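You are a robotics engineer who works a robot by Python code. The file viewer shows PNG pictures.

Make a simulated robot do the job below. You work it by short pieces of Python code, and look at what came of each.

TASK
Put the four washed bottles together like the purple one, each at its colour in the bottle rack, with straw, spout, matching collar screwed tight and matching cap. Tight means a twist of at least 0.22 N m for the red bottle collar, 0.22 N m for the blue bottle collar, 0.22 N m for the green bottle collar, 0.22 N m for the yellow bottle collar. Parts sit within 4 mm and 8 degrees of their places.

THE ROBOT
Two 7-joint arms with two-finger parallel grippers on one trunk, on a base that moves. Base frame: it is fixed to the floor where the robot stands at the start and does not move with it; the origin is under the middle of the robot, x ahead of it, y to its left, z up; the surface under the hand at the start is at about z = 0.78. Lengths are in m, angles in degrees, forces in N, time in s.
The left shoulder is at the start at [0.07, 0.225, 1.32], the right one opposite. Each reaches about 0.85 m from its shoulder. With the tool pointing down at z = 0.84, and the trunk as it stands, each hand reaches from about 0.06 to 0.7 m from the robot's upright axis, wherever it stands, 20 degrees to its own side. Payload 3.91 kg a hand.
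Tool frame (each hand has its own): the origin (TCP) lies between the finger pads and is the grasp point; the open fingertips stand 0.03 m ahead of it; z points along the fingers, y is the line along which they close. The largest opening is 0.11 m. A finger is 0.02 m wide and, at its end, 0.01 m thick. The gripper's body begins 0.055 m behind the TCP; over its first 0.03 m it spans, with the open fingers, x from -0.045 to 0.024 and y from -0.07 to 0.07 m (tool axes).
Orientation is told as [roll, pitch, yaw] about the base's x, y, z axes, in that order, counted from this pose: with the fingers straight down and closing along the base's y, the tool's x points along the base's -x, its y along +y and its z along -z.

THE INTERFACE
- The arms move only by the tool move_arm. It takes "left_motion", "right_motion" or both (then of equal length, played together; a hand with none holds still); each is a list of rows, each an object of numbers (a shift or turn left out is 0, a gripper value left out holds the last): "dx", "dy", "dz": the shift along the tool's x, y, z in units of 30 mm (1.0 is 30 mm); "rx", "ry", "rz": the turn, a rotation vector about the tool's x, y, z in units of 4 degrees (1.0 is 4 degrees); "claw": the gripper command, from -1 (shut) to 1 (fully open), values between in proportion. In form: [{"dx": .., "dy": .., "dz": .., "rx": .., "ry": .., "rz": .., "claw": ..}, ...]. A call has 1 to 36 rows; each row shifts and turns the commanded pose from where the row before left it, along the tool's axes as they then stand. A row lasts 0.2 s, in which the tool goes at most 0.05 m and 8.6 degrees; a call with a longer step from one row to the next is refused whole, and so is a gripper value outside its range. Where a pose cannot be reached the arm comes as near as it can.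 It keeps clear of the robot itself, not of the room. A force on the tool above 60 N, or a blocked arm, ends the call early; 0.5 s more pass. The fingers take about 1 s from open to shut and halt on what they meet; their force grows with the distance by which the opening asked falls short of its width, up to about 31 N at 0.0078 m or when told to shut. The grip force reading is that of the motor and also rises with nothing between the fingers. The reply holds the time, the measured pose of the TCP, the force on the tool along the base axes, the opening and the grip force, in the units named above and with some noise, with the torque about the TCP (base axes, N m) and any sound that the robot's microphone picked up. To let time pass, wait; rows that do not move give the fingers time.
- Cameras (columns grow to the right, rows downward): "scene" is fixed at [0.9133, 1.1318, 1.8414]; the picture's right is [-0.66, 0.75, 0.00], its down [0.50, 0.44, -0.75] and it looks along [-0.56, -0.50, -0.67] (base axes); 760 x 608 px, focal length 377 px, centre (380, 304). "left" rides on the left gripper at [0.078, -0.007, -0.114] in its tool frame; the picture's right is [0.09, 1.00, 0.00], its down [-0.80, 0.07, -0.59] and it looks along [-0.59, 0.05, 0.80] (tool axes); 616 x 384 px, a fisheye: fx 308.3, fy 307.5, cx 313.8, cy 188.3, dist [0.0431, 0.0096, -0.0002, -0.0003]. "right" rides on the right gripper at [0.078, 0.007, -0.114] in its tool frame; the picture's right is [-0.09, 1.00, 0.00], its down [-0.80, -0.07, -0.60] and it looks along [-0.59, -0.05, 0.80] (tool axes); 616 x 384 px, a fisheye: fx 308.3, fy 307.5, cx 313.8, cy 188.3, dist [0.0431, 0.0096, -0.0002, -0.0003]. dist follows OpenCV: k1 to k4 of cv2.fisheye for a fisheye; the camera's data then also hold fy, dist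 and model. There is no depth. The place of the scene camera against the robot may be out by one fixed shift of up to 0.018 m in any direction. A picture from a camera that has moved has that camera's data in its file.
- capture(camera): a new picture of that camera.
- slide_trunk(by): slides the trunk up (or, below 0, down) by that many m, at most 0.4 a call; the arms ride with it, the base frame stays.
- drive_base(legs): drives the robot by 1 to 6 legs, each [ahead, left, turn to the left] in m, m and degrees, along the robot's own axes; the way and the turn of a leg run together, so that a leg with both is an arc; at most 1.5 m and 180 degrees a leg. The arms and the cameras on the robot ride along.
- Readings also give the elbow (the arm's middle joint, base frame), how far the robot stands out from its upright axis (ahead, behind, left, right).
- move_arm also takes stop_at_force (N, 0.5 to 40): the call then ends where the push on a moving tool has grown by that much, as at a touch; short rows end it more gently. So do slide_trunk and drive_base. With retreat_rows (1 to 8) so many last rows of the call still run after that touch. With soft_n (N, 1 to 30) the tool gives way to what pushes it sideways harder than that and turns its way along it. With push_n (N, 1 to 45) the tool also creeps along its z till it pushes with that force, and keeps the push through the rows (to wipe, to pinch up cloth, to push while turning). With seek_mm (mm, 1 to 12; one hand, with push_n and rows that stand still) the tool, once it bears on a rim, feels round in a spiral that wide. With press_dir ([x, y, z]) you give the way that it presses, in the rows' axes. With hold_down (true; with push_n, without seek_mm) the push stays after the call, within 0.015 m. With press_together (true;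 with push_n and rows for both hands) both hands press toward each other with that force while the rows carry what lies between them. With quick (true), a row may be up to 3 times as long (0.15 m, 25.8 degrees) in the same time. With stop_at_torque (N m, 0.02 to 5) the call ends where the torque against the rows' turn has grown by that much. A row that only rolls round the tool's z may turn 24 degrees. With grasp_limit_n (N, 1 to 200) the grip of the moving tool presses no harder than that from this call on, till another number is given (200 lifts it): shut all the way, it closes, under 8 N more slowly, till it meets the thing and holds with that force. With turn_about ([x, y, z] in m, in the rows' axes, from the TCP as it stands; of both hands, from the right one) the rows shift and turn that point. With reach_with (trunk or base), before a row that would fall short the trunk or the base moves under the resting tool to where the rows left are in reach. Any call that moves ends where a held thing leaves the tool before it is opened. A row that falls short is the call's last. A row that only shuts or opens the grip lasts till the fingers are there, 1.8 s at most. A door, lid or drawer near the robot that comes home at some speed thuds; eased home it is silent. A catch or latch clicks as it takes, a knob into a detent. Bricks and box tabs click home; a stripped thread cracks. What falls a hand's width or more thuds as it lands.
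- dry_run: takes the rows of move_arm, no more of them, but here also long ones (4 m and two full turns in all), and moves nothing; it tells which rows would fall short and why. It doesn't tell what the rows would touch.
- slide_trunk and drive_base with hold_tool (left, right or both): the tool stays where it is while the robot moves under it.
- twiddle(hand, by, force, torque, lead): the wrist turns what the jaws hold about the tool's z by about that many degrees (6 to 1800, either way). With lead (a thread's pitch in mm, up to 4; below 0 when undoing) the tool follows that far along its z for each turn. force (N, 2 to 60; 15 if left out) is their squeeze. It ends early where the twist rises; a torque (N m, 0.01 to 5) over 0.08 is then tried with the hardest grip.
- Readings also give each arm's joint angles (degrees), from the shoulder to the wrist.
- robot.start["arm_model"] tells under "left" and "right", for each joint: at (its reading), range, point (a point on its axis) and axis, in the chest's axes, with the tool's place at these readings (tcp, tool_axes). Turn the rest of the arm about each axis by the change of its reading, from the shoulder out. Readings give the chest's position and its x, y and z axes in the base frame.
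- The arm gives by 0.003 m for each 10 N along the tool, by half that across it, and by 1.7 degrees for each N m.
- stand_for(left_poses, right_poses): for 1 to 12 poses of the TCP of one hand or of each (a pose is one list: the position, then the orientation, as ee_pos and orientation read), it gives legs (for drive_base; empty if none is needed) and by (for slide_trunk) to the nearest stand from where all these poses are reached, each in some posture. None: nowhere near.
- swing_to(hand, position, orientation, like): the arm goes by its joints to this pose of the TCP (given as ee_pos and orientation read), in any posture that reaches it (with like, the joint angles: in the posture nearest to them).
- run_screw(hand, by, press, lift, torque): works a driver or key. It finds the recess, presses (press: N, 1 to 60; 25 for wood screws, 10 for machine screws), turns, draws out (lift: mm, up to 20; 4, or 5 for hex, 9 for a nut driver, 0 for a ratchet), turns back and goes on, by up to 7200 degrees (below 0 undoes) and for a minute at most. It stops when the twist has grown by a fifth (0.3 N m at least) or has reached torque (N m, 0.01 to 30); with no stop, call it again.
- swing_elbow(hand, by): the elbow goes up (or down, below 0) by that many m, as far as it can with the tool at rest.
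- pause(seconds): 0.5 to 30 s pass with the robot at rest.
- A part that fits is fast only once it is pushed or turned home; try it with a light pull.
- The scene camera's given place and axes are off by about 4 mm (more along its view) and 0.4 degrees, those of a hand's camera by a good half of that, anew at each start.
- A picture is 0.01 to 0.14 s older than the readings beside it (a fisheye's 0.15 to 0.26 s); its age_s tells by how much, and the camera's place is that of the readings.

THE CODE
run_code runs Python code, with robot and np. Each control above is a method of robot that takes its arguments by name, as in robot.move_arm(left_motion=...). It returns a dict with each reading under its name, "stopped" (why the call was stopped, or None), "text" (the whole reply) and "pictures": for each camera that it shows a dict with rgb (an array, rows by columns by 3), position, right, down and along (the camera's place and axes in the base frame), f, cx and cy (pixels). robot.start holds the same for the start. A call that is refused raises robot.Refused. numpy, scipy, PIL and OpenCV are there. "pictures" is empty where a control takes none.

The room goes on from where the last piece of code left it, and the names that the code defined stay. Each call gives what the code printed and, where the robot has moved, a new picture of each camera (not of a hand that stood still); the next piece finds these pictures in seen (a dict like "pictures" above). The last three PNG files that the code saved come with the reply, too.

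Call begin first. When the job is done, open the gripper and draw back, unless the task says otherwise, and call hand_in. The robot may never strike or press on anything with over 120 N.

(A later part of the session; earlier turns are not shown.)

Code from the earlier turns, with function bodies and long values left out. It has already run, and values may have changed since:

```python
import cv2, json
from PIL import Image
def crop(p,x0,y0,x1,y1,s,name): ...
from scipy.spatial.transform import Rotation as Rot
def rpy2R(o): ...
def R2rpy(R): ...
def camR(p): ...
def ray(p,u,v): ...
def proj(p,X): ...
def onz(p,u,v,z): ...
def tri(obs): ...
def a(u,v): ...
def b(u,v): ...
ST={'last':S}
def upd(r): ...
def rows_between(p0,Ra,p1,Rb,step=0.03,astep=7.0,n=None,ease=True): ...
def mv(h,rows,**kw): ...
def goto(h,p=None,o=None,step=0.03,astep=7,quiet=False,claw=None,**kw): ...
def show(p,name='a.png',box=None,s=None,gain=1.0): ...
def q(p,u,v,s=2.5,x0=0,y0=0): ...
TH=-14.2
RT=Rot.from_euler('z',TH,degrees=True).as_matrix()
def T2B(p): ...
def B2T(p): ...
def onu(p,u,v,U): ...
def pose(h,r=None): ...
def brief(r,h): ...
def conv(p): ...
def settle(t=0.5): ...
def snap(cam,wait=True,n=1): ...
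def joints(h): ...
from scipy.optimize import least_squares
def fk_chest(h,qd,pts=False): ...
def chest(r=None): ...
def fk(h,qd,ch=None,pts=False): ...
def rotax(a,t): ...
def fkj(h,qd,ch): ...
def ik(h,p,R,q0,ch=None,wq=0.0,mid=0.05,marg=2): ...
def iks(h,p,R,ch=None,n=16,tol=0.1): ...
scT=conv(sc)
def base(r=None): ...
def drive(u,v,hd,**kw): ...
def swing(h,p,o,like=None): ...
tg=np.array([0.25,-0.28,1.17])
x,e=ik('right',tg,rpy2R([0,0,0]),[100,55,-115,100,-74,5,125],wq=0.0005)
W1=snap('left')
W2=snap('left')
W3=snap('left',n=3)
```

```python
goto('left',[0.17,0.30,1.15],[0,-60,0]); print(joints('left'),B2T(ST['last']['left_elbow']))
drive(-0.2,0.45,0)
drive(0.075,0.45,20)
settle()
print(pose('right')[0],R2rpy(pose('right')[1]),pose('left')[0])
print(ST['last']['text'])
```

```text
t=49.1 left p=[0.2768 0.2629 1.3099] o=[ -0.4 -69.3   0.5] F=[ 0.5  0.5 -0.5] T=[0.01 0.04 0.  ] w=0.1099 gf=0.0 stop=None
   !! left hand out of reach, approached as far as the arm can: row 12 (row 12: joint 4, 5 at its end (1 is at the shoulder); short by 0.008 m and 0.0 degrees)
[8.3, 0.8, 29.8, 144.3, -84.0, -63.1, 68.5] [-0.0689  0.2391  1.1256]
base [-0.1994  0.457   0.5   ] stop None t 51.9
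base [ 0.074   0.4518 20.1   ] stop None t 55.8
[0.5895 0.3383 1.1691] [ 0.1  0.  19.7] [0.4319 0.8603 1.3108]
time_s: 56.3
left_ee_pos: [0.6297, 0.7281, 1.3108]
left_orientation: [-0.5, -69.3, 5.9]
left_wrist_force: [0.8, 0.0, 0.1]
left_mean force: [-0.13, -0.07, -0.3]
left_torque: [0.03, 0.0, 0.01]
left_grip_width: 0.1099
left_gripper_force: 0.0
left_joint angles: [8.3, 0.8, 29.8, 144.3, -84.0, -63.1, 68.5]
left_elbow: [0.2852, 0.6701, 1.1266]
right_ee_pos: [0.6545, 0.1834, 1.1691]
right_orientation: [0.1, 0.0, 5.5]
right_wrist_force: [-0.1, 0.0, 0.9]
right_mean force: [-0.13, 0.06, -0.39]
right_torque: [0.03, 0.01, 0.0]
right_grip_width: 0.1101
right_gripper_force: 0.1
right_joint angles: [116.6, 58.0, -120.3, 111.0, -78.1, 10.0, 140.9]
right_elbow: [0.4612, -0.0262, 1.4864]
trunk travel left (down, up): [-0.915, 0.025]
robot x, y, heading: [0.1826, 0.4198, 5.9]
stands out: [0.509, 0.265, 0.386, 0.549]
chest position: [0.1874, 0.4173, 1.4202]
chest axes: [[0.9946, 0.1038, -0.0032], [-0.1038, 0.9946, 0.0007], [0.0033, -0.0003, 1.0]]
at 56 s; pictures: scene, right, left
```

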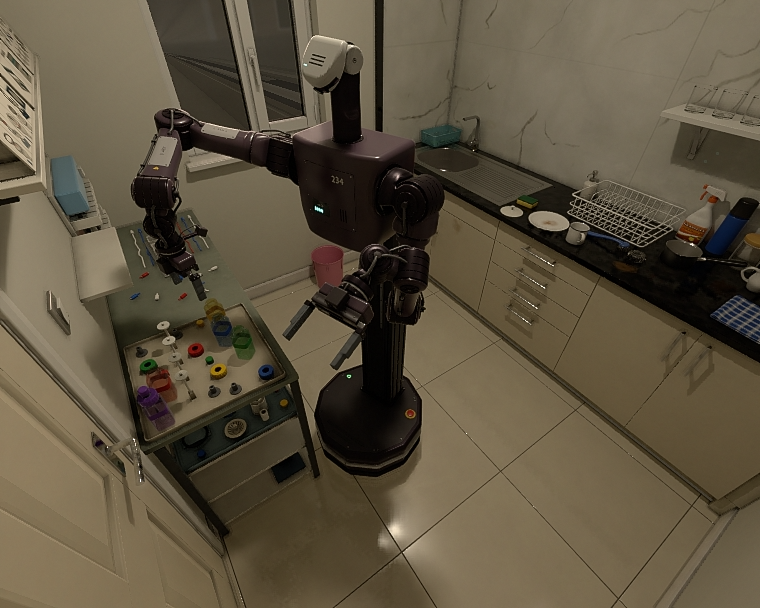

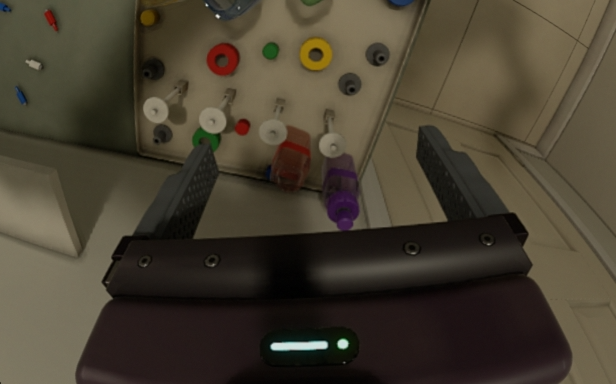

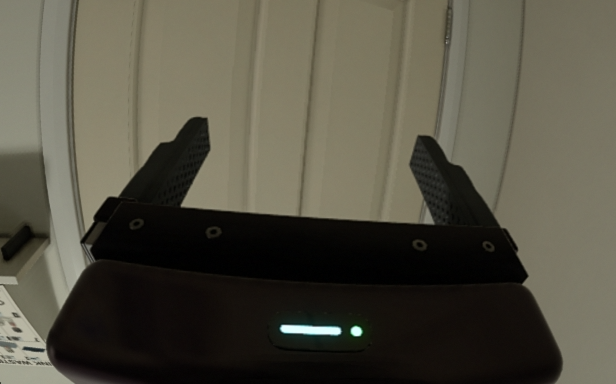

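```python
r=upd(robot.slide_trunk(by=-0.06)); settle()
def dry(h,p,o):
    p0,Ra=pose(h); R=rpy2R(o) if np.ndim(o)==1 else o
    return robot.dry_run(**{h+'_motion':rows_between(p0,Ra,np.array(p,float),R,0.04,8)[:36]})
d=dry('right',[0.56,0.22,1.05],[0,0,20]); print(d)
CV=[]
for p,o in [([0.56,0.25,1.06],[0,0,20]),([0.53,0.16,1.04],[0,0,0]),([0.64,0.20,1.02],[0,0,0]),([0.66,0.32,1.03],[0,0,10]),([0.62,0.16,1.04],[0,0,60]),([0.66,0.10,1.04],[0,0,100]),([0.72,0.16,1.05],[0,0,140]),([0.68,0.24,1.06],[0,15,20])]:
    goto('right',p,o); print(joints('right'))
    CV.append(snap('right',n=3))
def mont(ps,name,box=(0,0,616,250),s=1.3,cols=2,gain=1.4):
    x0,y0,x1,y1=box; w,h=int((x1-x0)*s),int((y1-y0)*s)
    M=Image.new('RGB',(w*cols,h*((len(ps)+cols-1)//cols)))
    for i,p in enumerate(ps):
        im=np.clip(p['rgb'][y0:y1,x0:x1].astype(float)*gain,0,255).astype(np.uint8)
        M.paste(Image.fromarray(im).resize((w,h),Image.BICUBIC),((i%cols)*w,(i//cols)*h))
    M.save(name)
mont(CV,'a.png')
```

```text
{'stopped': None, 'text': 'every row is in reach', 'every row is in reach': '', 'pictures': {}}
t=60.3 right p=[0.5599 0.2507 1.0593] o=[ 0.1  0.  19.7] F=[-0.1  0.2  0.3] T=[-0.    0.02 -0.02] w=0.1101 gf=0.0 stop=None
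[114.8, 76.3, -124.8, 116.8, -77.8, 0.2, 129.3]
t=62.2 right p=[0.5313 0.16   1.0422] o=[0.1 0.  0.5] F=[ 0.  -0.8  0.5] T=[-0.01 -0.01 -0.03] w=0.1101 gf=0.0 stop=None
[114.1, 95.9, -123.0, 117.3, -83.1, -6.3, 131.4]
t=64.1 right p=[0.6388 0.2014 1.0185] o=[ 0.   0.1 -0.3] F=[ 0.2 -0.1  0. ] T=[0.02 0.   0.03] w=0.1101 gf=0.1 stop=None
[104.8, 71.3, -122.8, 94.6, -70.8, 3.0, 133.0]
t=66.2 right p=[0.6586 0.3195 1.0291] o=[ 0.1 -0.2  9.8] F=[-0.   0.8 -1.2] T=[-0.    0.02  0.  ] w=0.1101 gf=0.1 stop=None
[100.3, 53.5, -117.1, 90.9, -70.9, 5.5, 137.2]
t=68.9 right p=[0.6185 0.1589 1.0407] o=[-0.1  0.3 60. ] F=[-0.2 -0.1 -0.1] T=[ 0.    0.   -0.02] w=0.1101 gf=0.0 stop=None
[111.4, 80.2, -124.4, 98.3, -76.4, 1.3, 67.3]
t=71.1 right p=[0.6612 0.1006 1.0391] o=[  0.1   0.  100.2] F=[-0.1 -0.7 -0.4] T=[ 0.02  0.01 -0.01] w=0.1101 gf=0.0 stop=None
[113.5, 77.1, -129.7, 82.7, -73.9, 7.1, 14.8]
t=73.5 right p=[0.721  0.1577 1.0501] o=[  0.1   0.1 139.7] F=[ 0.1 -0.7 -0.8] T=[-0.01 -0.    0.  ] w=0.1101 gf=0.1 stop=None
[108.9, 60.6, -130.1, 71.6, -70.3, 15.7, -19.1]
t=78.2 right p=[0.6786 0.241  1.0603] o=[ 0.3 15.1 20.5] F=[ 0.4 -0.4 -0.4] T=[ 0.01 -0.04  0.01] w=0.1101 gf=0.0 stop=None
[107.2, 45.8, -130.9, 70.3, -81.9, 26.1, 108.2]
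at 79 s; pictures: scene, right, left, a.png
```

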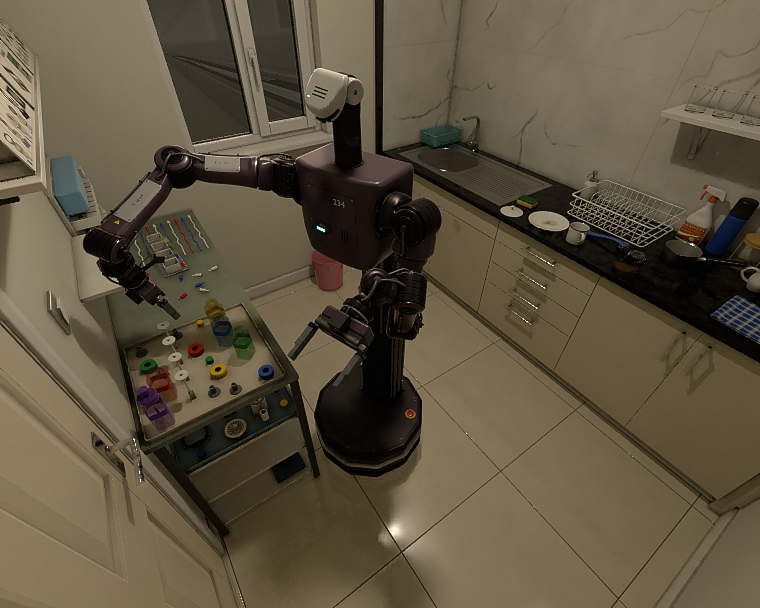

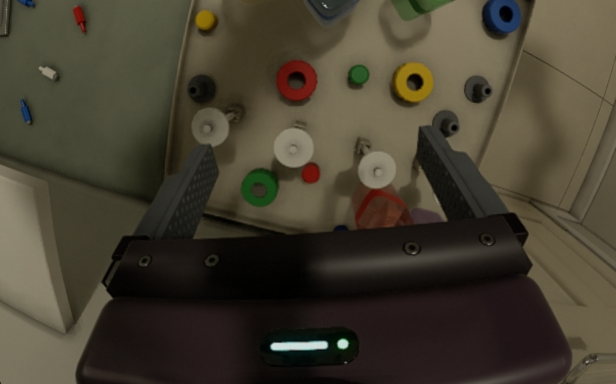

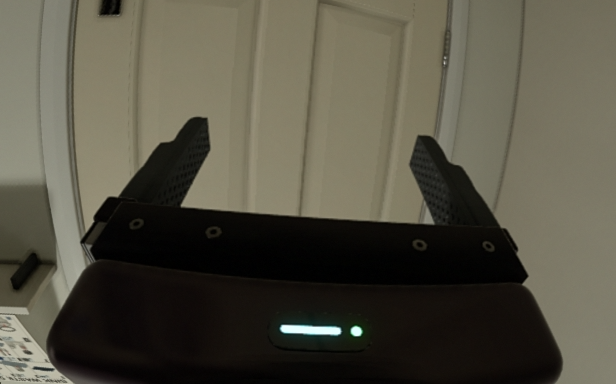

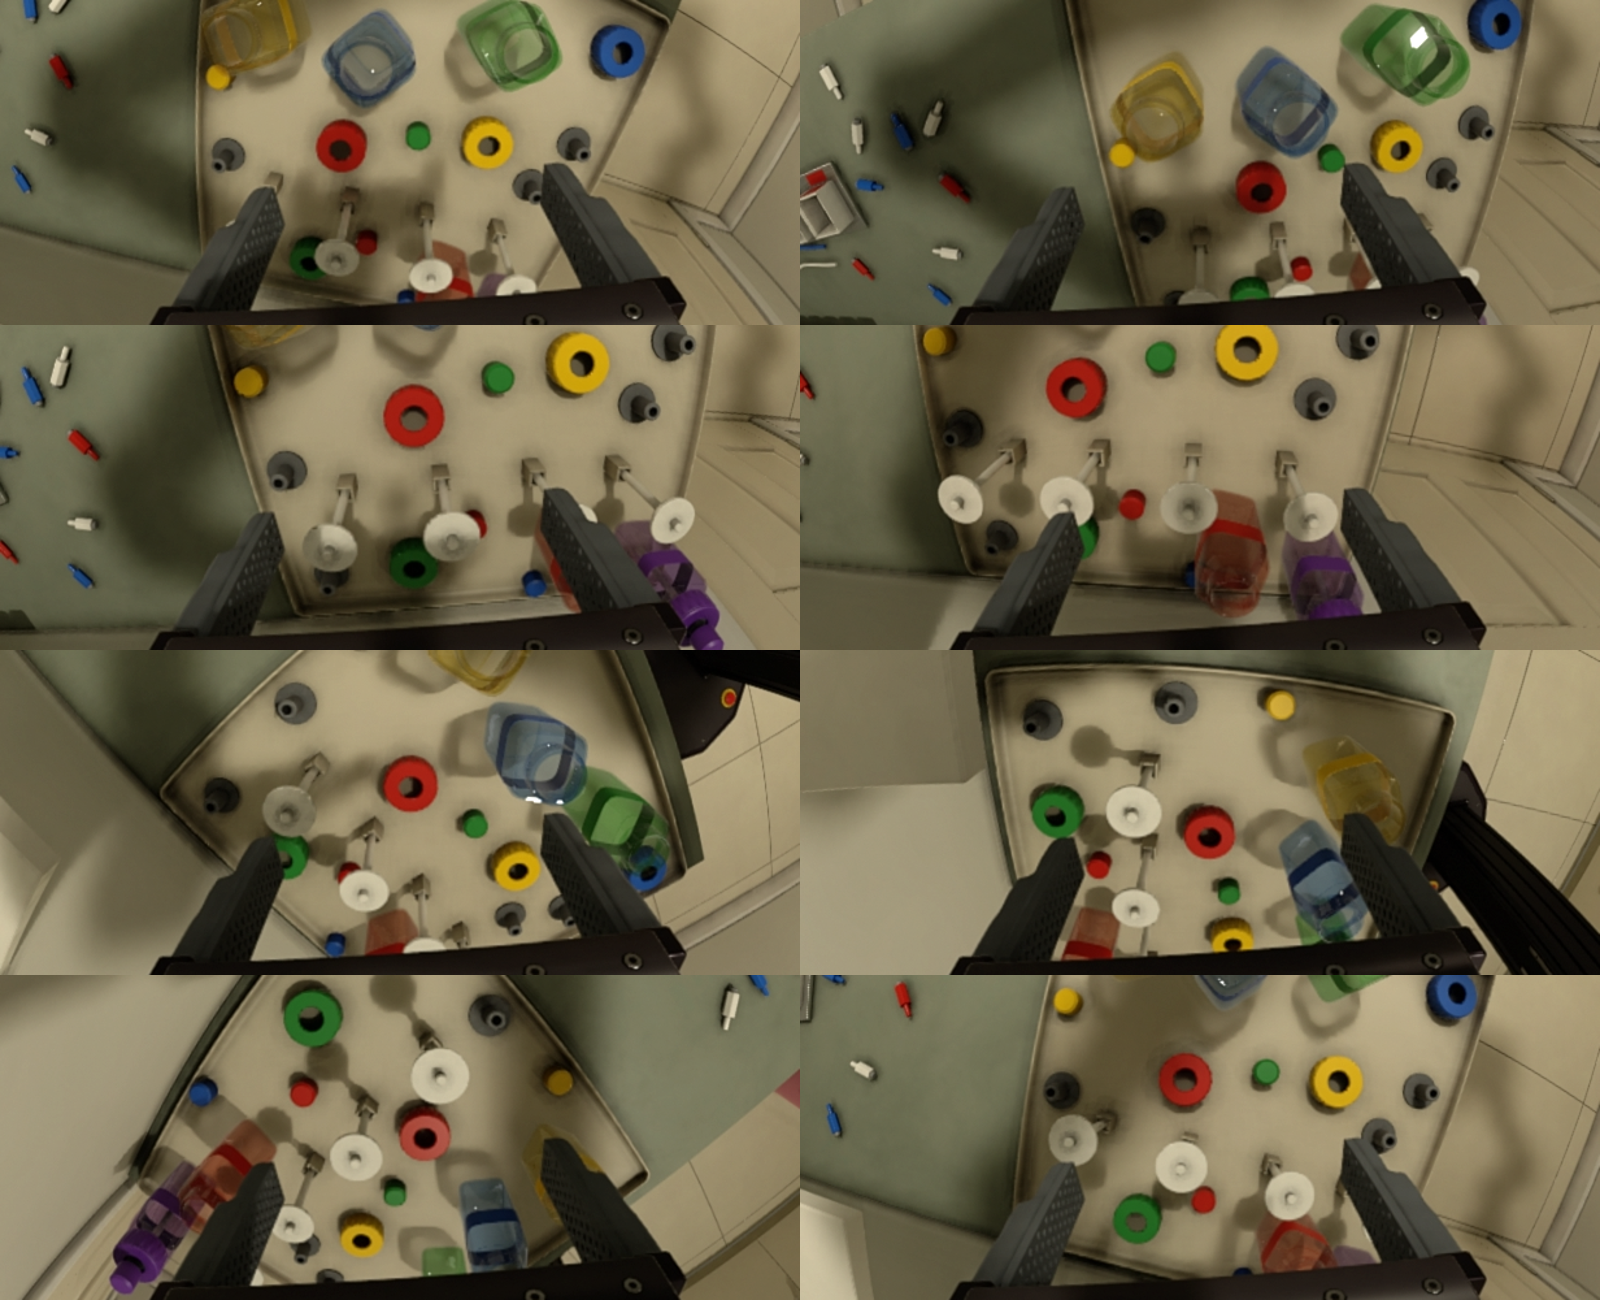

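```python
from scipy.ndimage import map_coordinates, gaussian_filter
from scipy.spatial import ConvexHull
CAL={'left':np.zeros(6),'right':np.zeros(6)}
def campose(p,cal=None):
    if '_M' not in p: p['_M']=camR(p)
    M=p['_M']; o=p['position']
    c=cal if cal is not None else CAL.get(p.get('hand'),np.zeros(6))
    return o+M.T@c[3:6], Rot.from_rotvec(c[:3]).as_matrix()@M
def rays_cam(p,uv):
    uv=np.atleast_2d(uv); x=(uv[:,0]-p['cx'])/p['f']; y=(uv[:,1]-p['cy'])/p.get('fy',p['f'])
    if p.get('model')=='fisheye':
        td=np.hypot(x,y); k=p['dist']; t=td.copy()
        for i in range(15): t=td/(1+k[0]*t**2+k[1]*t**4+k[2]*t**6+k[3]*t**8)
        s=np.sin(t)/np.maximum(td,1e-9); return np.c_[x*s,y*s,np.cos(t)]
    d=np.c_[x,y,np.ones(len(x))]; return d/np.linalg.norm(d,axis=1)[:,None]
def ray(p,u,v): return (rays_cam(p,[[u,v]])@campose(p)[1])[0]
def proj(p,X):
    o,M=campose(p); X=np.atleast_2d(np.array(X,float)); c=(X-o)@M.T
    if p.get('model')=='fisheye':
        r=np.hypot(c[:,0],c[:,1]); t=np.arctan2(r,c[:,2]); k=p['dist']
        td=t*(1+k[0]*t**2+k[1]*t**4+k[2]*t**6+k[3]*t**8); s=td/np.maximum(r,1e-12)
        o=np.c_[p['cx']+p['f']*c[:,0]*s,p['cy']+p['fy']*c[:,1]*s]
    else: o=np.c_[p['cx']+p['f']*c[:,0]/c[:,2],p['cy']+p['f']*c[:,1]/c[:,2]]
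    return o if len(o)>1 else o[0]
def onz(p,u,v,z):
    d=ray(p,u,v); o=campose(p)[0]; return o+d*(z-o[2])/d[2]
def tri(obs):
    A=np.zeros((3,3));b=np.zeros(3)
    for p,u,v in obs:
        d=ray(p,u,v);M=np.eye(3)-np.outer(d,d);A+=M;b+=M@campose(p)[0]
    X=np.linalg.solve(A,b)
    return X,[np.round(proj(p,X)-[u,v],1) for p,u,v in obs]
def circ(cx,cy,z,r,n=72):
    a=np.linspace(0,2*np.pi,n,endpoint=False); return np.c_[cx+r*np.cos(a),cy+r*np.sin(a),np.full(n,z)]
def sil(p,c,n=48):
    cx,cy,z0,z1,r=c; P=np.r_[proj(p,circ(cx,cy,z0,r)),proj(p,circ(cx,cy,z1+1e-5,r))]
    H=P[ConvexHull(P).vertices]; H=np.r_[H,H[:1]]; s=np.r_[0,np.cumsum(np.linalg.norm(np.diff(H,axis=0),axis=1))]
    t=np.linspace(0,s[-1],n,endpoint=False); Q=np.c_[np.interp(t,s,H[:,0]),np.interp(t,s,H[:,1])]
    T=np.roll(Q,-1,0)-np.roll(Q,1,0); N=np.c_[T[:,1],-T[:,0]]; N/=np.linalg.norm(N,axis=1)[:,None]
    if np.mean(np.sum((Q-Q.mean(0))*N,1))<0: N=-N
    return Q,N
def feat(p,kind):
    key='_f'+kind
    if key not in p:
        im=p['rgb'].astype(float); R_,G_,B_=im[...,0],im[...,1],im[...,2]; s=im.sum(2)+25
        f=dict(red=(R_-G_)/s,green=(G_-R_)/s,blue=(B_-R_)/s,yellow=((R_+G_)/2-B_)/s,purple=(B_-G_)/s,white=(B_+G_)/400,dark=-(R_+G_)/400,grey=(B_-R_)/s-(R_+G_)/800)[kind]
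        p[key]=gaussian_filter(f,0.5)
    return p[key]
def gmask(p):
    if '_mask' not in p:
        m=np.zeros(p['rgb'].shape[:2],np.uint8)
        if p.get('hand')=='right':
            cv2.fillPoly(m,[np.array([[0,384],[70,384],[100,275],[118,234],[505,210],[532,215],[580,384]])],1)
        elif p.get('hand')=='left':
            cv2.fillPoly(m,[np.array([[0,384],[40,340],[78,240],[104,194],[520,225],[570,384]])],1)
        if 'tcp' in p:
            for sg in(-1,1):
                w=p['w']/2
                B=np.array([[x,sg*(w+y),z] for x,y,z in [(sx*a,b,c) for sx in(-1,1) for a,b,c in[(.0105,-.001,.031),(.0105,.009,.031),(.0115,.016,0),(.013,-.001,-.06),(.013,.022,-.06)]]])
                Q=proj(p,p['tcp']+B@p['R'].T); cv2.fillConvexPoly(m,cv2.convexHull(Q.round().astype(np.int32)),1)
        p['_mask']=cv2.dilate(m,np.ones((5,5),np.uint8))
    return p['_mask']
def edges(p,Q,N,kind,rg=3,thr=0.02,sign=1,usemask=True):
    t=np.arange(-rg,rg+.01,0.25); X=Q[:,None,:]+t[None,:,None]*N[:,None,:]
    H,W=p['rgb'].shape[:2]
    F=feat(p,kind); g=lambda X:map_coordinates(F,[X[...,1],X[...,0]],order=1,mode='nearest')
    G=sign*(g(X-0.75*N[:,None,:])-g(X+0.75*N[:,None,:]))
    G=gaussian_filter(G,(0,2),mode='nearest'); i=G.argmax(1); k=np.arange(len(Q))
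    ok=(i>0)&(i<len(t)-1)&(G[k,i]>thr); ii=np.clip(i,1,len(t)-2)
    a,b,c=G[k,ii-1],G[k,ii],G[k,ii+1]; off=0.25*0.5*(a-c)/np.minimum(a-2*b+c,-1e-9)
    E=Q+(t[ii]+np.clip(off,-.25,.25))[:,None]*N
    ok&=(E[:,0]>2)&(E[:,0]<W-3)&(E[:,1]>2)&(E[:,1]<H-3)
    if usemask:
        Ei=np.clip(E.round().astype(int),0,[W-1,H-1]); ok&=gmask(p)[Ei[:,1],Ei[:,0]]==0
    return E[ok]
def cylres(p,dc,c,cal=None):
    o,M=campose(p,cal); d=dc@M; cx,cy,z0,z1,r=c
    a=o[:2]+d[:,:2]*((z0-o[2])/d[:,2])[:,None]-[cx,cy]; b=o[:2]+d[:,:2]*((z1-o[2])/d[:,2])[:,None]-[cx,cy]
    e=b-a; t=np.clip(-(a*e).sum(1)/np.maximum((e*e).sum(1),1e-14),0,1); m=a+t[:,None]*e; L=np.linalg.norm(m,axis=1)
    n=m/np.maximum(L,1e-9)[:,None]; dn=(d[:,:2]*n).sum(1); k=np.abs(d[:,2])/np.sqrt(d[:,2]**2+dn**2)
    return (L-r)*k/np.linalg.norm(o-[cx,cy,(z0+z1)/2])*p['f']
def fitcyl(ps,c,kind,free=(0,1),rgs=(6,3,2),thr=0.02,thin=None,verbose=True,usemask=True,sign=1):
    c=np.array(c,float); free=list(free)
    def mk(x):
        cc=c.copy(); cc[free]=x
        if thin is not None: cc[2]=cc[3]-thin
        return cc
    for rg in rgs:
        ob=[]
        for p in ps:
            E=edges(p,*sil(p,c),kind,rg,thr,sign,usemask)
            if len(E)>=8: ob.append((p,rays_cam(p,E),E))
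        if not ob: print('no edges'); return c,[]
        s=least_squares(lambda x:np.concatenate([cylres(p,d,mk(x)) for p,d,E in ob]),c[free],loss='cauchy',f_scale=0.5 if rg<4 else 1.5,x_scale=0.001); c=mk(s.x)
    if verbose: print(kind,c,'n',len(s.fun),'med|r|',round(np.median(np.abs(s.fun)),2))
    return c,ob
def overlay(p,curves,name,box=None,s=None,gain=1.4,pts=None):
    H,W=p['rgb'].shape[:2]; x0,y0,x1,y1=[int(v) for v in (box or (0,0,W,250))]
    x0=max(x0,0);y0=max(y0,0);x1=min(x1,W);y1=min(y1,H)
    s=s or min(1300/(x1-x0),900/(y1-y0))
    im=np.clip(p['rgb'][y0:y1,x0:x1].astype(float)*gain,0,255).astype(np.uint8)
    im=cv2.resize(im,None,fx=s,fy=s,interpolation=cv2.INTER_CUBIC)
    for C in curves:
        Q=(np.atleast_2d(proj(p,C))-[x0,y0]+.5)*s-.5
        for u in Q: cv2.circle(im,(int(round(u[0]*16)),int(round(u[1]*16))),14,(0,255,255),-1,cv2.LINE_AA,4)
    if pts is not None:
        for u in (np.atleast_2d(pts)-[x0,y0]+.5)*s-.5: cv2.circle(im,(int(round(u[0])),int(round(u[1]))),1,(255,0,255),-1)
    if name: Image.fromarray(im).save(name)
    return im
def m(i,u,v): return (CV[i],(u-800*(i%2)+.5)/1.3-.5,(v-325*(i//2)+.5)/1.3-.5)
ini=dict(
 col_red=[m(0,341,149),m(2,414,416),m(4,409,785),m(6,425,1138)],
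 col_yellow=[m(0,488,145),m(2,581,364),m(4,517,868),m(6,361,1241)],
 col_green=[m(2,414,568),m(5,1056,813),m(6,311,1018),m(7,1136,1221)],
 col_blue=[m(0,622,52),m(1,1501,22),m(7,1456,992)],
 cap_yellow=[m(0,217,77),m(2,247,382),m(5,1281,706),m(6,561,1082)],
 cap_green=[m(0,418,137),m(2,499,377),m(4,476,826),m(6,395,1195)],
 cap_red=[m(3,1132,506),m(5,1098,866),m(6,302,1094),m(7,1204,1201)],
 cap_blue=[m(2,535,586),m(4,334,947),m(6,200,1093)],
 st0=[m(2,329,549),m(3,960,500),m(4,289,811),m(5,1134,811),m(6,440,1076)],
 st1=[m(2,451,537),m(3,1066,500),m(4,364,891),m(5,1135,909),m(6,356,1157)],
 st2=[m(3,1189,507),m(0,431,276),m(6,291,1225),m(7,1290,1196)],
 st3=[m(2,673,520),m(3,1311,516)],
 sp0=[m(2,280,474),m(4,286,708),m(5,1174,701),m(6,495,1020)],
 sp1=[m(2,328,588),m(3,992,548),m(4,208,802),m(5,1031,723)],
 sp2=[m(2,652,410),m(3,1320,405),m(1,1451,181)],
 sp3=[m(2,686,345),m(3,1367,341),m(1,1486,126),m(0,582,151)])
INI={}
for k,v in ini.items():
    X,e=tri(v); INI[k]=X; print(k,X,np.abs(e).max())
```

```text
col_red [0.6495 0.2058 0.8063] 1.9
col_yellow [0.6093 0.346  0.8059] 1.4
col_green [0.8029 0.1918 0.805 ] 2.0
col_blue [0.4755 0.4375 0.8057] 1.6
cap_yellow [0.6007 0.0733 0.8051] 1.6
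cap_green [0.6215 0.2779 0.8008] 1.3
cap_red [0.7645 0.2554 0.799 ] 1.5
cap_blue [0.8461 0.3238 0.7998] 1.6
st0 [0.709  0.1401 0.9019] 1.5
st1 [0.7083 0.2255 0.9013] 2.1
st2 [0.7074 0.3109 0.9023] 1.8
st3 [0.7097 0.399  0.8943] 0.0
sp0 [0.69   0.0813 0.8054] 3.5
sp1 [0.8175 0.0988 0.8091] 1.5
sp2 [0.6472 0.4163 0.8047] 1.6
sp3 [0.5862 0.4487 0.7986] 2.0
at 79 s; pictures: none, as the robot has not moved
```

```python
OB={};KIND={}
for k,X in INI.items():
    if k.startswith('col'): OB[k]=[X[0],X[1],0.785,0.806,0.026];KIND[k]=k[4:]
    elif k.startswith('cap'): OB[k]=[X[0],X[1],0.785,0.804,0.0115];KIND[k]=k[4:]
    elif k.startswith('st'): OB[k]=[X[0],X[1],0.899,0.901,0.019];KIND[k]='white'
for k in OB:
    OB[k],_=fitcyl(CV,OB[k],KIND[k],free=(0,1,3,4) if k[:2]=='st' else (0,1,2,3,4),thin=0.002 if k[:2]=='st' else None,rgs=(4,3,2))
def joint(views,hand,iters=2,prior=True):
    keys=list(OB); 
    for it in range(iters):
        ob=[]
        for k in keys:
            for p in views:
                E=edges(p,*sil(p,OB[k]),KIND[k],2.5,0.03)
                if len(E)>=20: ob.append((k,p,rays_cam(p,E)))
        def unpack(x):
            z0,zc,rc,zk,rk,rs=x[6:12]; D={}
            for i,k in enumerate(keys):
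                a,b,c=x[12+3*i:15+3*i]
                D[k]=[a,b,z0,zc,rc] if k[:3]=='col' else [a,b,z0,zk,rk] if k[:3]=='cap' else [a,b,c-0.002,c,rs]
            return D
        x0=np.r_[CAL[hand],OB['col_red'][2:5],OB['cap_green'][3:5],OB['st1'][4],np.concatenate([[OB[k][0],OB[k][1],OB[k][3]] for k in keys])]
        def f(x):
            D=unpack(x); return np.concatenate([cylres(p,d,D[k],x[:6]) for k,p,d in ob]+[x[:3]/0.004,x[3:6]/0.003,(x[14::3]-x0[14::3])*10])
        s=least_squares(f,x0,loss='cauchy',f_scale=0.6,x_scale=0.001)
        CAL[hand]=s.x[:6]; OB.update({k:np.array(v) for k,v in unpack(s.x).items()})
        print('cal deg',np.degrees(s.x[:3]),'mm',s.x[3:6]*1000,'med',np.median(np.abs(s.fun)),len(s.fun))
    return ob
ob=joint(CV,'right',3)
for k in OB: print(k,OB[k])
cur=[circ(c[0],c[1],z,c[4],24) for c in OB.values() for z in (c[2],c[3])]
overlay(CV[2],cur,'a.png',(150,0,580,250),3.4);overlay(CV[6],cur,'b.png',(60,0,490,250),3.4)
```

```text
red [0.6501 0.2061 0.7899 0.8066 0.0244] n 353 med|r| 0.42
yellow [0.6102 0.3468 0.7885 0.8047 0.0255] n 306 med|r| 0.45
green [0.803  0.1923 0.79   0.8073 0.0246] n 213 med|r| 0.47
blue [0.4762 0.44   0.7833 0.8063 0.0236] n 132 med|r| 0.47
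yellow [0.6004 0.073  0.7887 0.8061 0.0128] n 260 med|r| 0.56
green [0.6222 0.2781 0.7883 0.8024 0.0115] n 343 med|r| 0.33
red [0.7645 0.2548 0.7863 0.8032 0.0111] n 313 med|r| 0.44
blue [0.8429 0.322  0.7917 0.8057 0.0102] n 117 med|r| 0.42
white [0.7088 0.1405 0.9011 0.9031 0.019 ] n 242 med|r| 0.35
white [0.7085 0.2258 0.9012 0.9032 0.0192] n 289 med|r| 0.44
white [0.7077 0.3117 0.9013 0.9033 0.0191] n 128 med|r| 0.33
white [0.7099 0.3984 0.8951 0.8971 0.0195] n 93 med|r| 0.25
cal deg [-0.0038 -0.2079 -0.3453] mm [-0.4797  1.7174 -5.5545] med 0.3992093149095618 2884
cal deg [ 0.005  -0.1897 -0.3703] mm [-0.3492  1.8089 -5.8001] med 0.4012161440556204 2957
cal deg [ 0.0032 -0.1874 -0.3721] mm [-0.3354  1.8389 -5.8219] med 0.40264253529788463 2944
col_red [0.6488 0.2064 0.7896 0.8089 0.0247]
col_yellow [0.6088 0.3487 0.7896 0.8089 0.0247]
col_green [0.8035 0.1922 0.7896 0.8089 0.0247]
col_blue [0.475  0.4441 0.7896 0.8089 0.0247]
cap_yellow [0.5999 0.0717 0.7896 0.8046 0.0117]
cap_green [0.6208 0.2793 0.7896 0.8046 0.0117]
cap_red [0.7645 0.2553 0.7896 0.8046 0.0117]
cap_blue [0.8467 0.3247 0.7896 0.8046 0.0117]
st0 [0.7085 0.1394 0.9033 0.9053 0.0193]
st1 [0.7083 0.2257 0.9037 0.9057 0.0193]
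st2 [0.7081 0.3121 0.9031 0.9051 0.0193]
st3 [0.7073 0.3983 0.9034 0.9054 0.0193]
at 79 s; pictures: a.png, b.png
```

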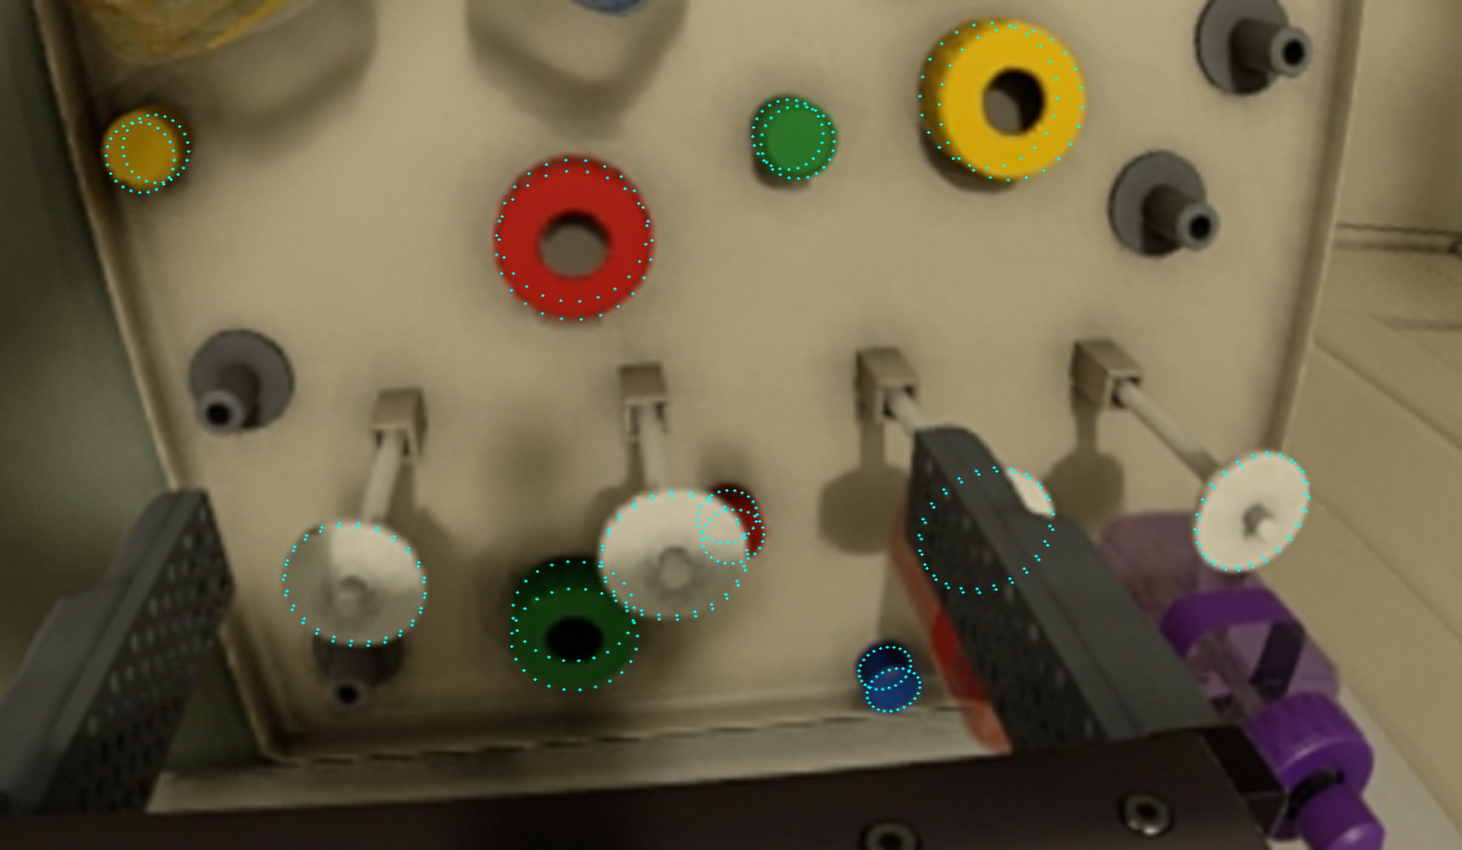

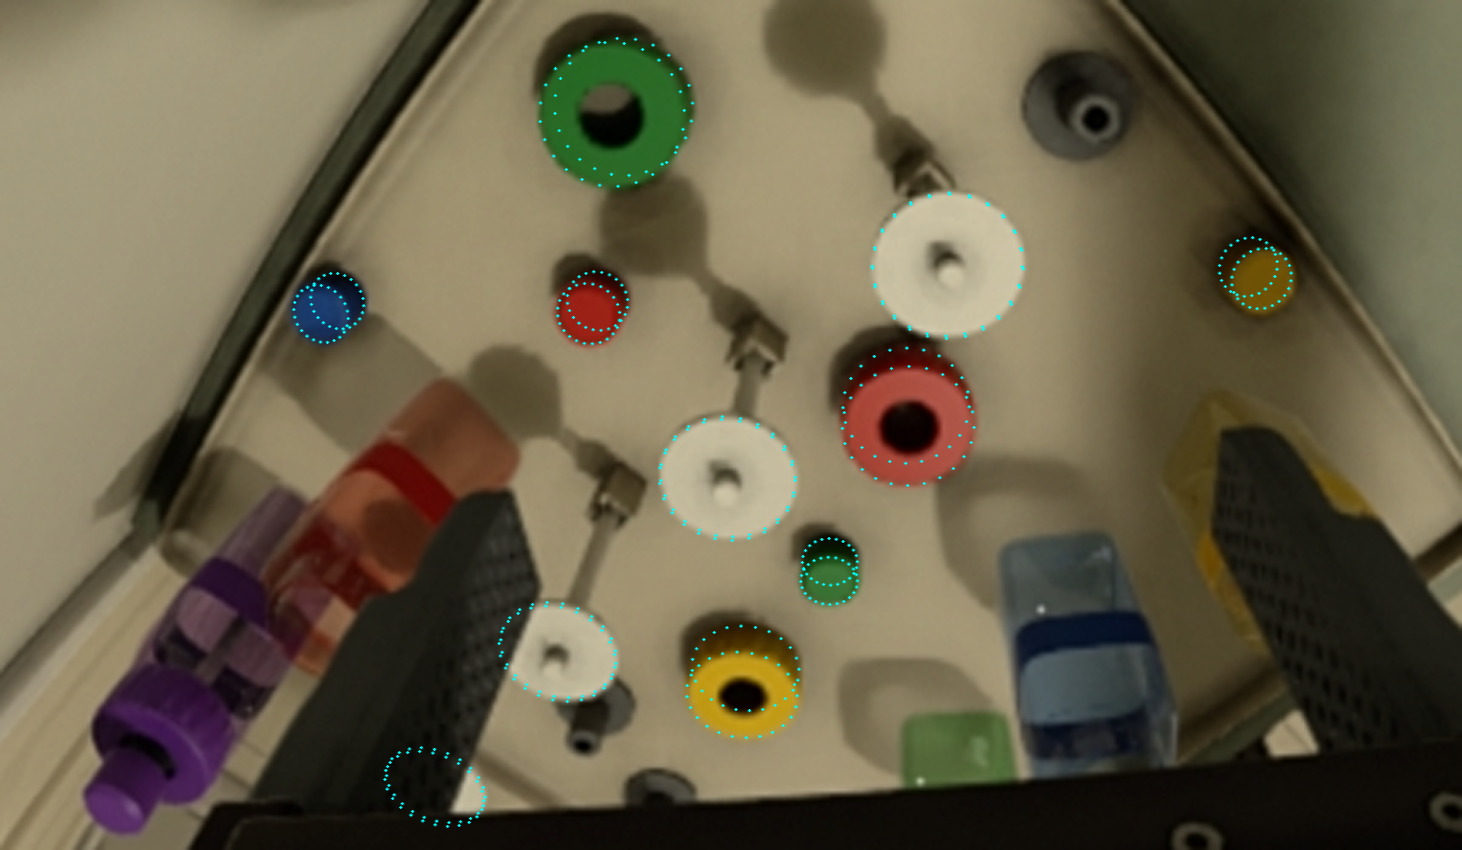

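```python
CV2=[]
for p,o in [([0.62,0.22,1.06],[0,0,20]),([0.56,0.25,1.06],[0,-25,10]),([0.52,0.22,1.03],[0,-35,0]),([0.62,0.10,1.05],[25,0,10]),([0.60,0.05,1.04],[35,-10,20]),([0.62,0.30,1.07],[-15,0,20]),([0.62,0.08,1.03],[0,-30,80])]:
    d=dry('right',p,o)
    if 'every row' not in d['text']: print('skip',p,o,d['text'][:300]); continue
    goto('right',p,o); print(joints('right'))
    CV2.append(snap('right',n=3))
mont(CV2,'a.png')
ob=joint(CV+CV2,'right',3)
for k in OB: print(k,OB[k])
```

```text
t=79.9 right p=[0.6211 0.2199 1.062 ] o=[-0.1 -0.2 20. ] F=[-0.9  0.1 -0.1] T=[0.01 0.   0.02] w=0.1101 gf=0.1 stop=None
[116.1, 72.2, -127.8, 102.7, -75.7, 4.5, 118.7]
t=81.8 right p=[0.5594 0.2515 1.0602] o=[ -0. -25.  10.] F=[-1.1  0.  -0.7] T=[ 0.01 -0.03  0.05] w=0.1101 gf=0.0 stop=None
[114.7, 95.7, -127.2, 133.2, -63.6, -28.3, 131.5]
t=83.5 right p=[0.5191 0.2201 1.0282] o=[ -0.1 -35.2   0.2] F=[-0.2 -1.7  0.2] T=[ 0.01 -0.02  0.  ] w=0.1101 gf=0.1 stop=None
[92.5, 111.5, -126.5, 140.8, -30.8, -46.5, 111.6]
t=86.2 right p=[0.6195 0.0963 1.0502] o=[25.4  0.   9.8] F=[-0.4 -0.1 -0.6] T=[0.02 0.01 0.02] w=0.1101 gf=0.0 stop=None
[94.7, 87.5, -107.0, 77.6, -77.5, 28.0, 90.9]
t=88.0 right p=[0.6013 0.0507 1.04  ] o=[ 34.9 -10.3  20.3] F=[ 0.9 -0.5  0.1] T=[0.01 0.   0.02] w=0.1101 gf=0.0 stop=None
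[90.2, 87.9, -110.0, 64.5, -78.3, 44.1, 61.5]
t=90.9 right p=[0.6214 0.3017 1.0677] o=[-14.8   0.   19.6] F=[-0.4  0.2  0.3] T=[ 0.02 -0.    0.01] w=0.1101 gf=0.0 stop=None
[109.3, 51.1, -122.1, 103.6, -82.2, -2.0, 140.4]
t=94.2 right p=[0.6207 0.0791 1.0323] o=[ -0.1 -30.1  80.2] F=[-0.7  0.6  0. ] T=[ 0.07 -0.04 -0.01] w=0.1101 gf=0.1 stop=None
[107.2, 95.7, -122.1, 80.8, -65.7, 29.6, 18.1]
cal deg [ 0.0336 -0.2132 -0.1865] mm [-0.251  -0.1795 -3.3543] med 0.4182786311205187 5673
cal deg [ 0.0199 -0.184  -0.1825] mm [-0.0709 -0.2321 -3.2202] med 0.4231542840471455 5804
cal deg [ 0.0157 -0.1728 -0.1822] mm [ 0.0087 -0.231  -3.2259] med 0.4241668605258527 5815
col_red [0.6489 0.2063 0.7857 0.8051 0.0247]
col_yellow [0.6082 0.3487 0.7857 0.8051 0.0247]
col_green [0.8038 0.1927 0.7857 0.8051 0.0247]
col_blue [0.4743 0.4438 0.7857 0.8051 0.0247]
cap_yellow [0.6005 0.0713 0.7857 0.8012 0.0115]
cap_green [0.6206 0.2793 0.7857 0.8012 0.0115]
cap_red [0.7644 0.2557 0.7857 0.8012 0.0115]
cap_blue [0.8467 0.3253 0.7857 0.8012 0.0115]
st0 [0.7086 0.1395 0.9004 0.9024 0.0193]
st1 [0.7081 0.2256 0.9004 0.9024 0.0193]
st2 [0.7078 0.3122 0.8999 0.9019 0.0193]
st3 [0.7069 0.3986 0.9    0.902  0.0193]
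at 95 s; pictures: scene, right, a.png
```

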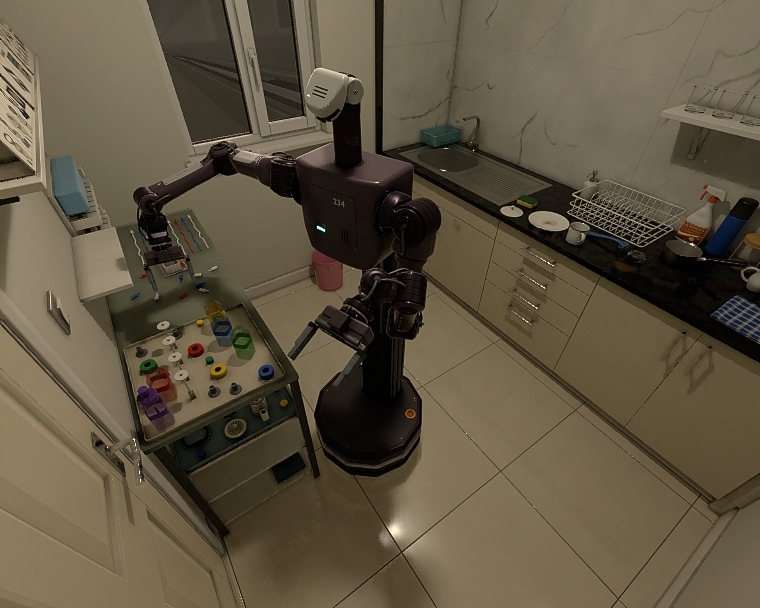

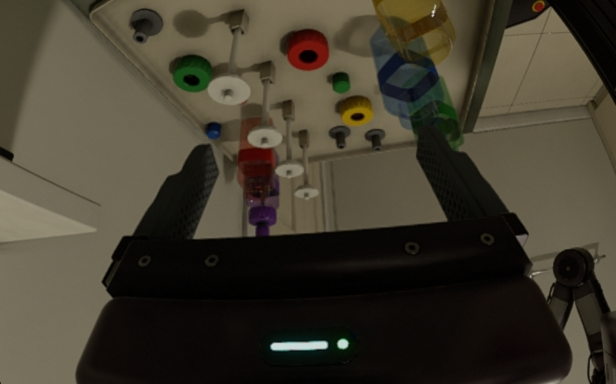

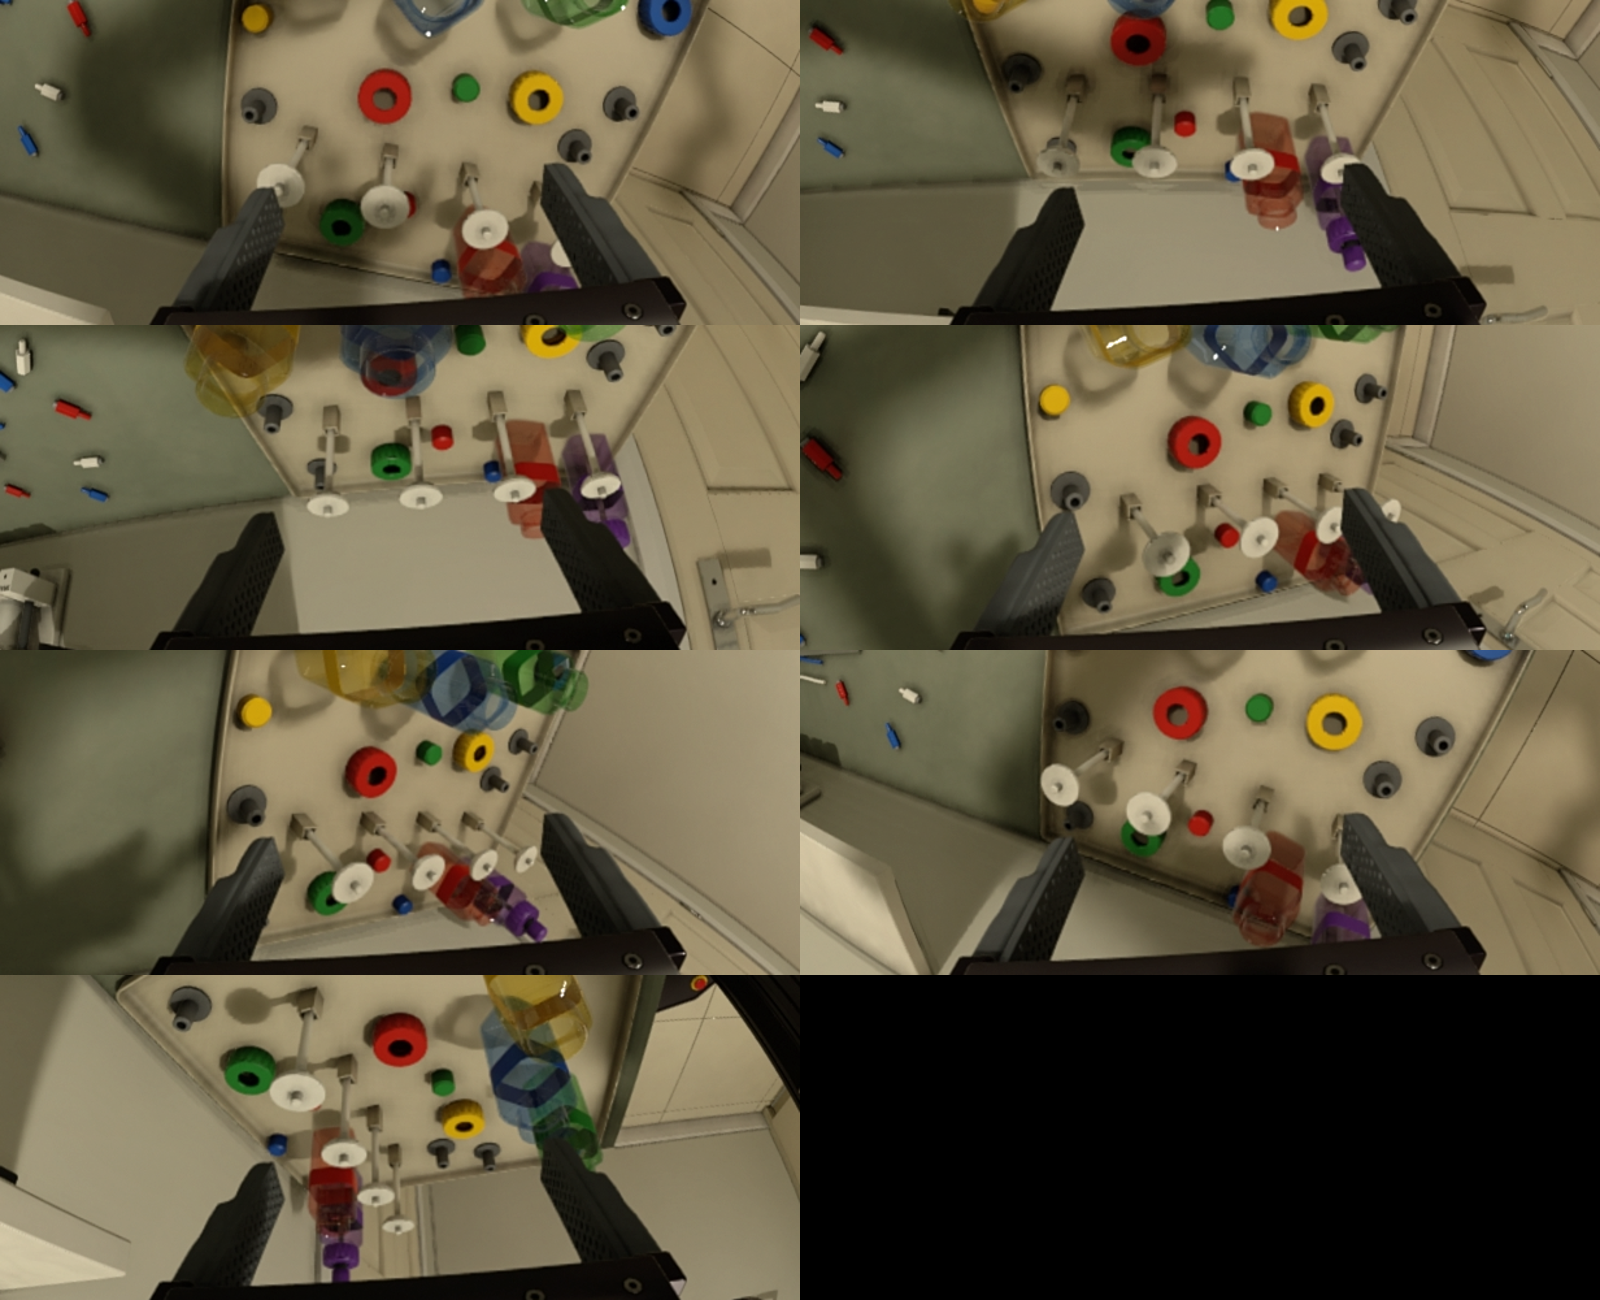

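```python
goto('right',[0.60,0.15,1.10],[0,0,20]); print(joints('right'))
rs=[robot.capture(camera='right') for i in range(3)]
print([ (r['pictures']['right']['position'],r['pictures']['right']['along']) for r in rs], rs[0].keys())
for p,o in [([0.62,0.55,0.93],[0,-50,-60]),([0.55,0.66,1.05],[0,-50,-45])]:
    print(dry('left',p,o)['text'])
    for x in iks('left',p,rpy2R(o)): print('     ',x.round(0),fkj('left',x,chest())[3][3])
```

```text
t=100.5 right p=[0.5981 0.1514 1.0993] o=[-0.1  0.1 20.1] F=[ 0.2 -0.1  0.2] T=[-0.01  0.03  0.01] w=0.1101 gf=0.0 stop=None
[-15.3, 117.0, -4.4, 108.5, -61.7, 17.9, 115.8]
[(array([ 0.5417, -0.0004,  1.2138]), array([ 0.5929,  0.0078, -0.8052])), (array([ 0.5417, -0.0004,  1.2138]), array([ 0.5929,  0.0078, -0.8052])), (array([ 0.5417, -0.0004,  1.2138]), array([ 0.5929,  0.0078, -0.8052]))] dict_keys(['stopped', 'text', 'taken', 'pictures'])
every row is in reach
      [ 31.  -3. -19.  54. -61. -31.  -2.] [0.228  0.7223 1.1132]
      [ 52.  15. -76.  62. -39.   6.  38.] [0.2626 0.823  1.1853]
every row is in reach
      [ 45.  45. -58. 102. -46.  -8.  57.] [0.1497 0.9283 1.2093]
      [ 24.  26. -24.  99. -68. -24.  42.] [0.1404 0.8441 1.1188]
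at 101 s; pictures: scene, right
```

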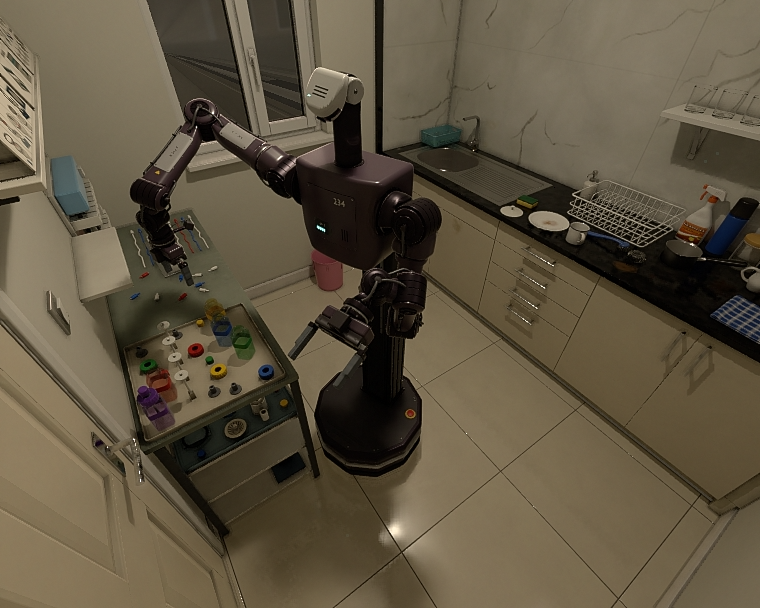

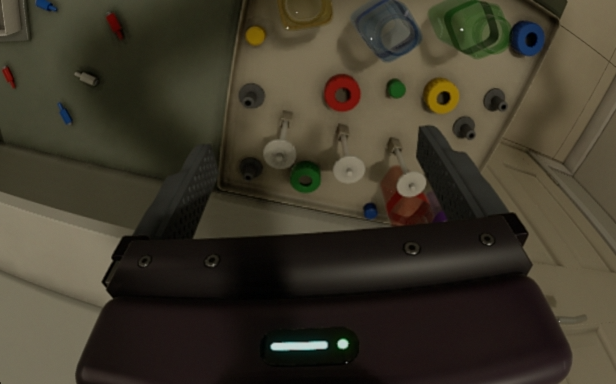

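```python
print(np.abs(rs[0]['pictures']['right']['rgb'].astype(int)-rs[1]['pictures']['right']['rgb']).mean())
for p in CV[:5]: print(p['R'].T@(p['position']-p['tcp']),p['R'].T@p['along'])
for i in range(5):
    r=settle(); c=robot.capture(camera='right')['pictures']['right']; print(r['right_ee_pos'],r['right_orientation'],c['position'],c['along'])
goto('left',[0.55,0.66,1.05],[0,-50,-45]); print(joints('left'))
LV=[snap('left',n=3)]
goto('left',[0.62,0.55,0.93],[0,-50,-60]); print(joints('left'))
LV.append(snap('left',n=3))
show(LV[1],'a.png',(0,0,616,250),2.5,1.6); Image.open('a.png').rotate(180).save('a.png')
```

```text
12.919754182449495
[ 0.0766  0.0074 -0.1149] [-0.5931 -0.0529  0.8034]
[ 0.0769  0.0077 -0.1136] [-0.5912 -0.0525  0.8048]
[ 0.0787  0.0068 -0.1128] [-0.5928 -0.0542  0.8036]
[ 0.0776  0.0082 -0.1134] [-0.5918 -0.051   0.8045]
[ 0.0769  0.0069 -0.1139] [-0.592  -0.0548  0.8041]
[0.6165, 0.0001, 1.0992] [-0.2, 0.2, 6.0] [ 0.5413 -0.0003  1.2138] [ 0.5923  0.0073 -0.8057]
[0.6165, -0.0, 1.0992] [-0.1, 0.1, 6.0] [ 0.5413 -0.0004  1.2137] [ 0.5925  0.0078 -0.8056]
[0.6165, -0.0, 1.0992] [-0.1, 0.1, 6.0] [ 0.5413 -0.0005  1.2137] [ 0.5925  0.0078 -0.8056]
[0.6165, -0.0, 1.0992] [-0.1, 0.1, 6.0] [ 0.5413 -0.0004  1.2137] [ 0.5925  0.0079 -0.8056]
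[0.6165, -0.0, 1.0992] [-0.1, 0.1, 6.0] [ 0.5413 -0.0004  1.2137] [ 0.5925  0.0078 -0.8056]
t=106.6 left p=[0.5528 0.661  1.0492] o=[  0.1 -49.9 -45.1] F=[-0.5  0.6 -0.1] T=[0. 0. 0.] w=0.1099 gf=0.1 stop=None
[21.9, 21.0, -17.9, 98.4, -72.1, -27.6, 39.4]
t=109.1 left p=[0.6177 0.5475 0.9296] o=[ -0.1 -50.2 -59.9] F=[-1.1  0.1  0.4] T=[-0.03 -0.06  0.01] w=0.1099 gf=0.1 stop=None
[33.9, 4.6, -34.8, 58.6, -57.8, -19.1, 10.0]
at 110 s; pictures: scene, left, a.png
```

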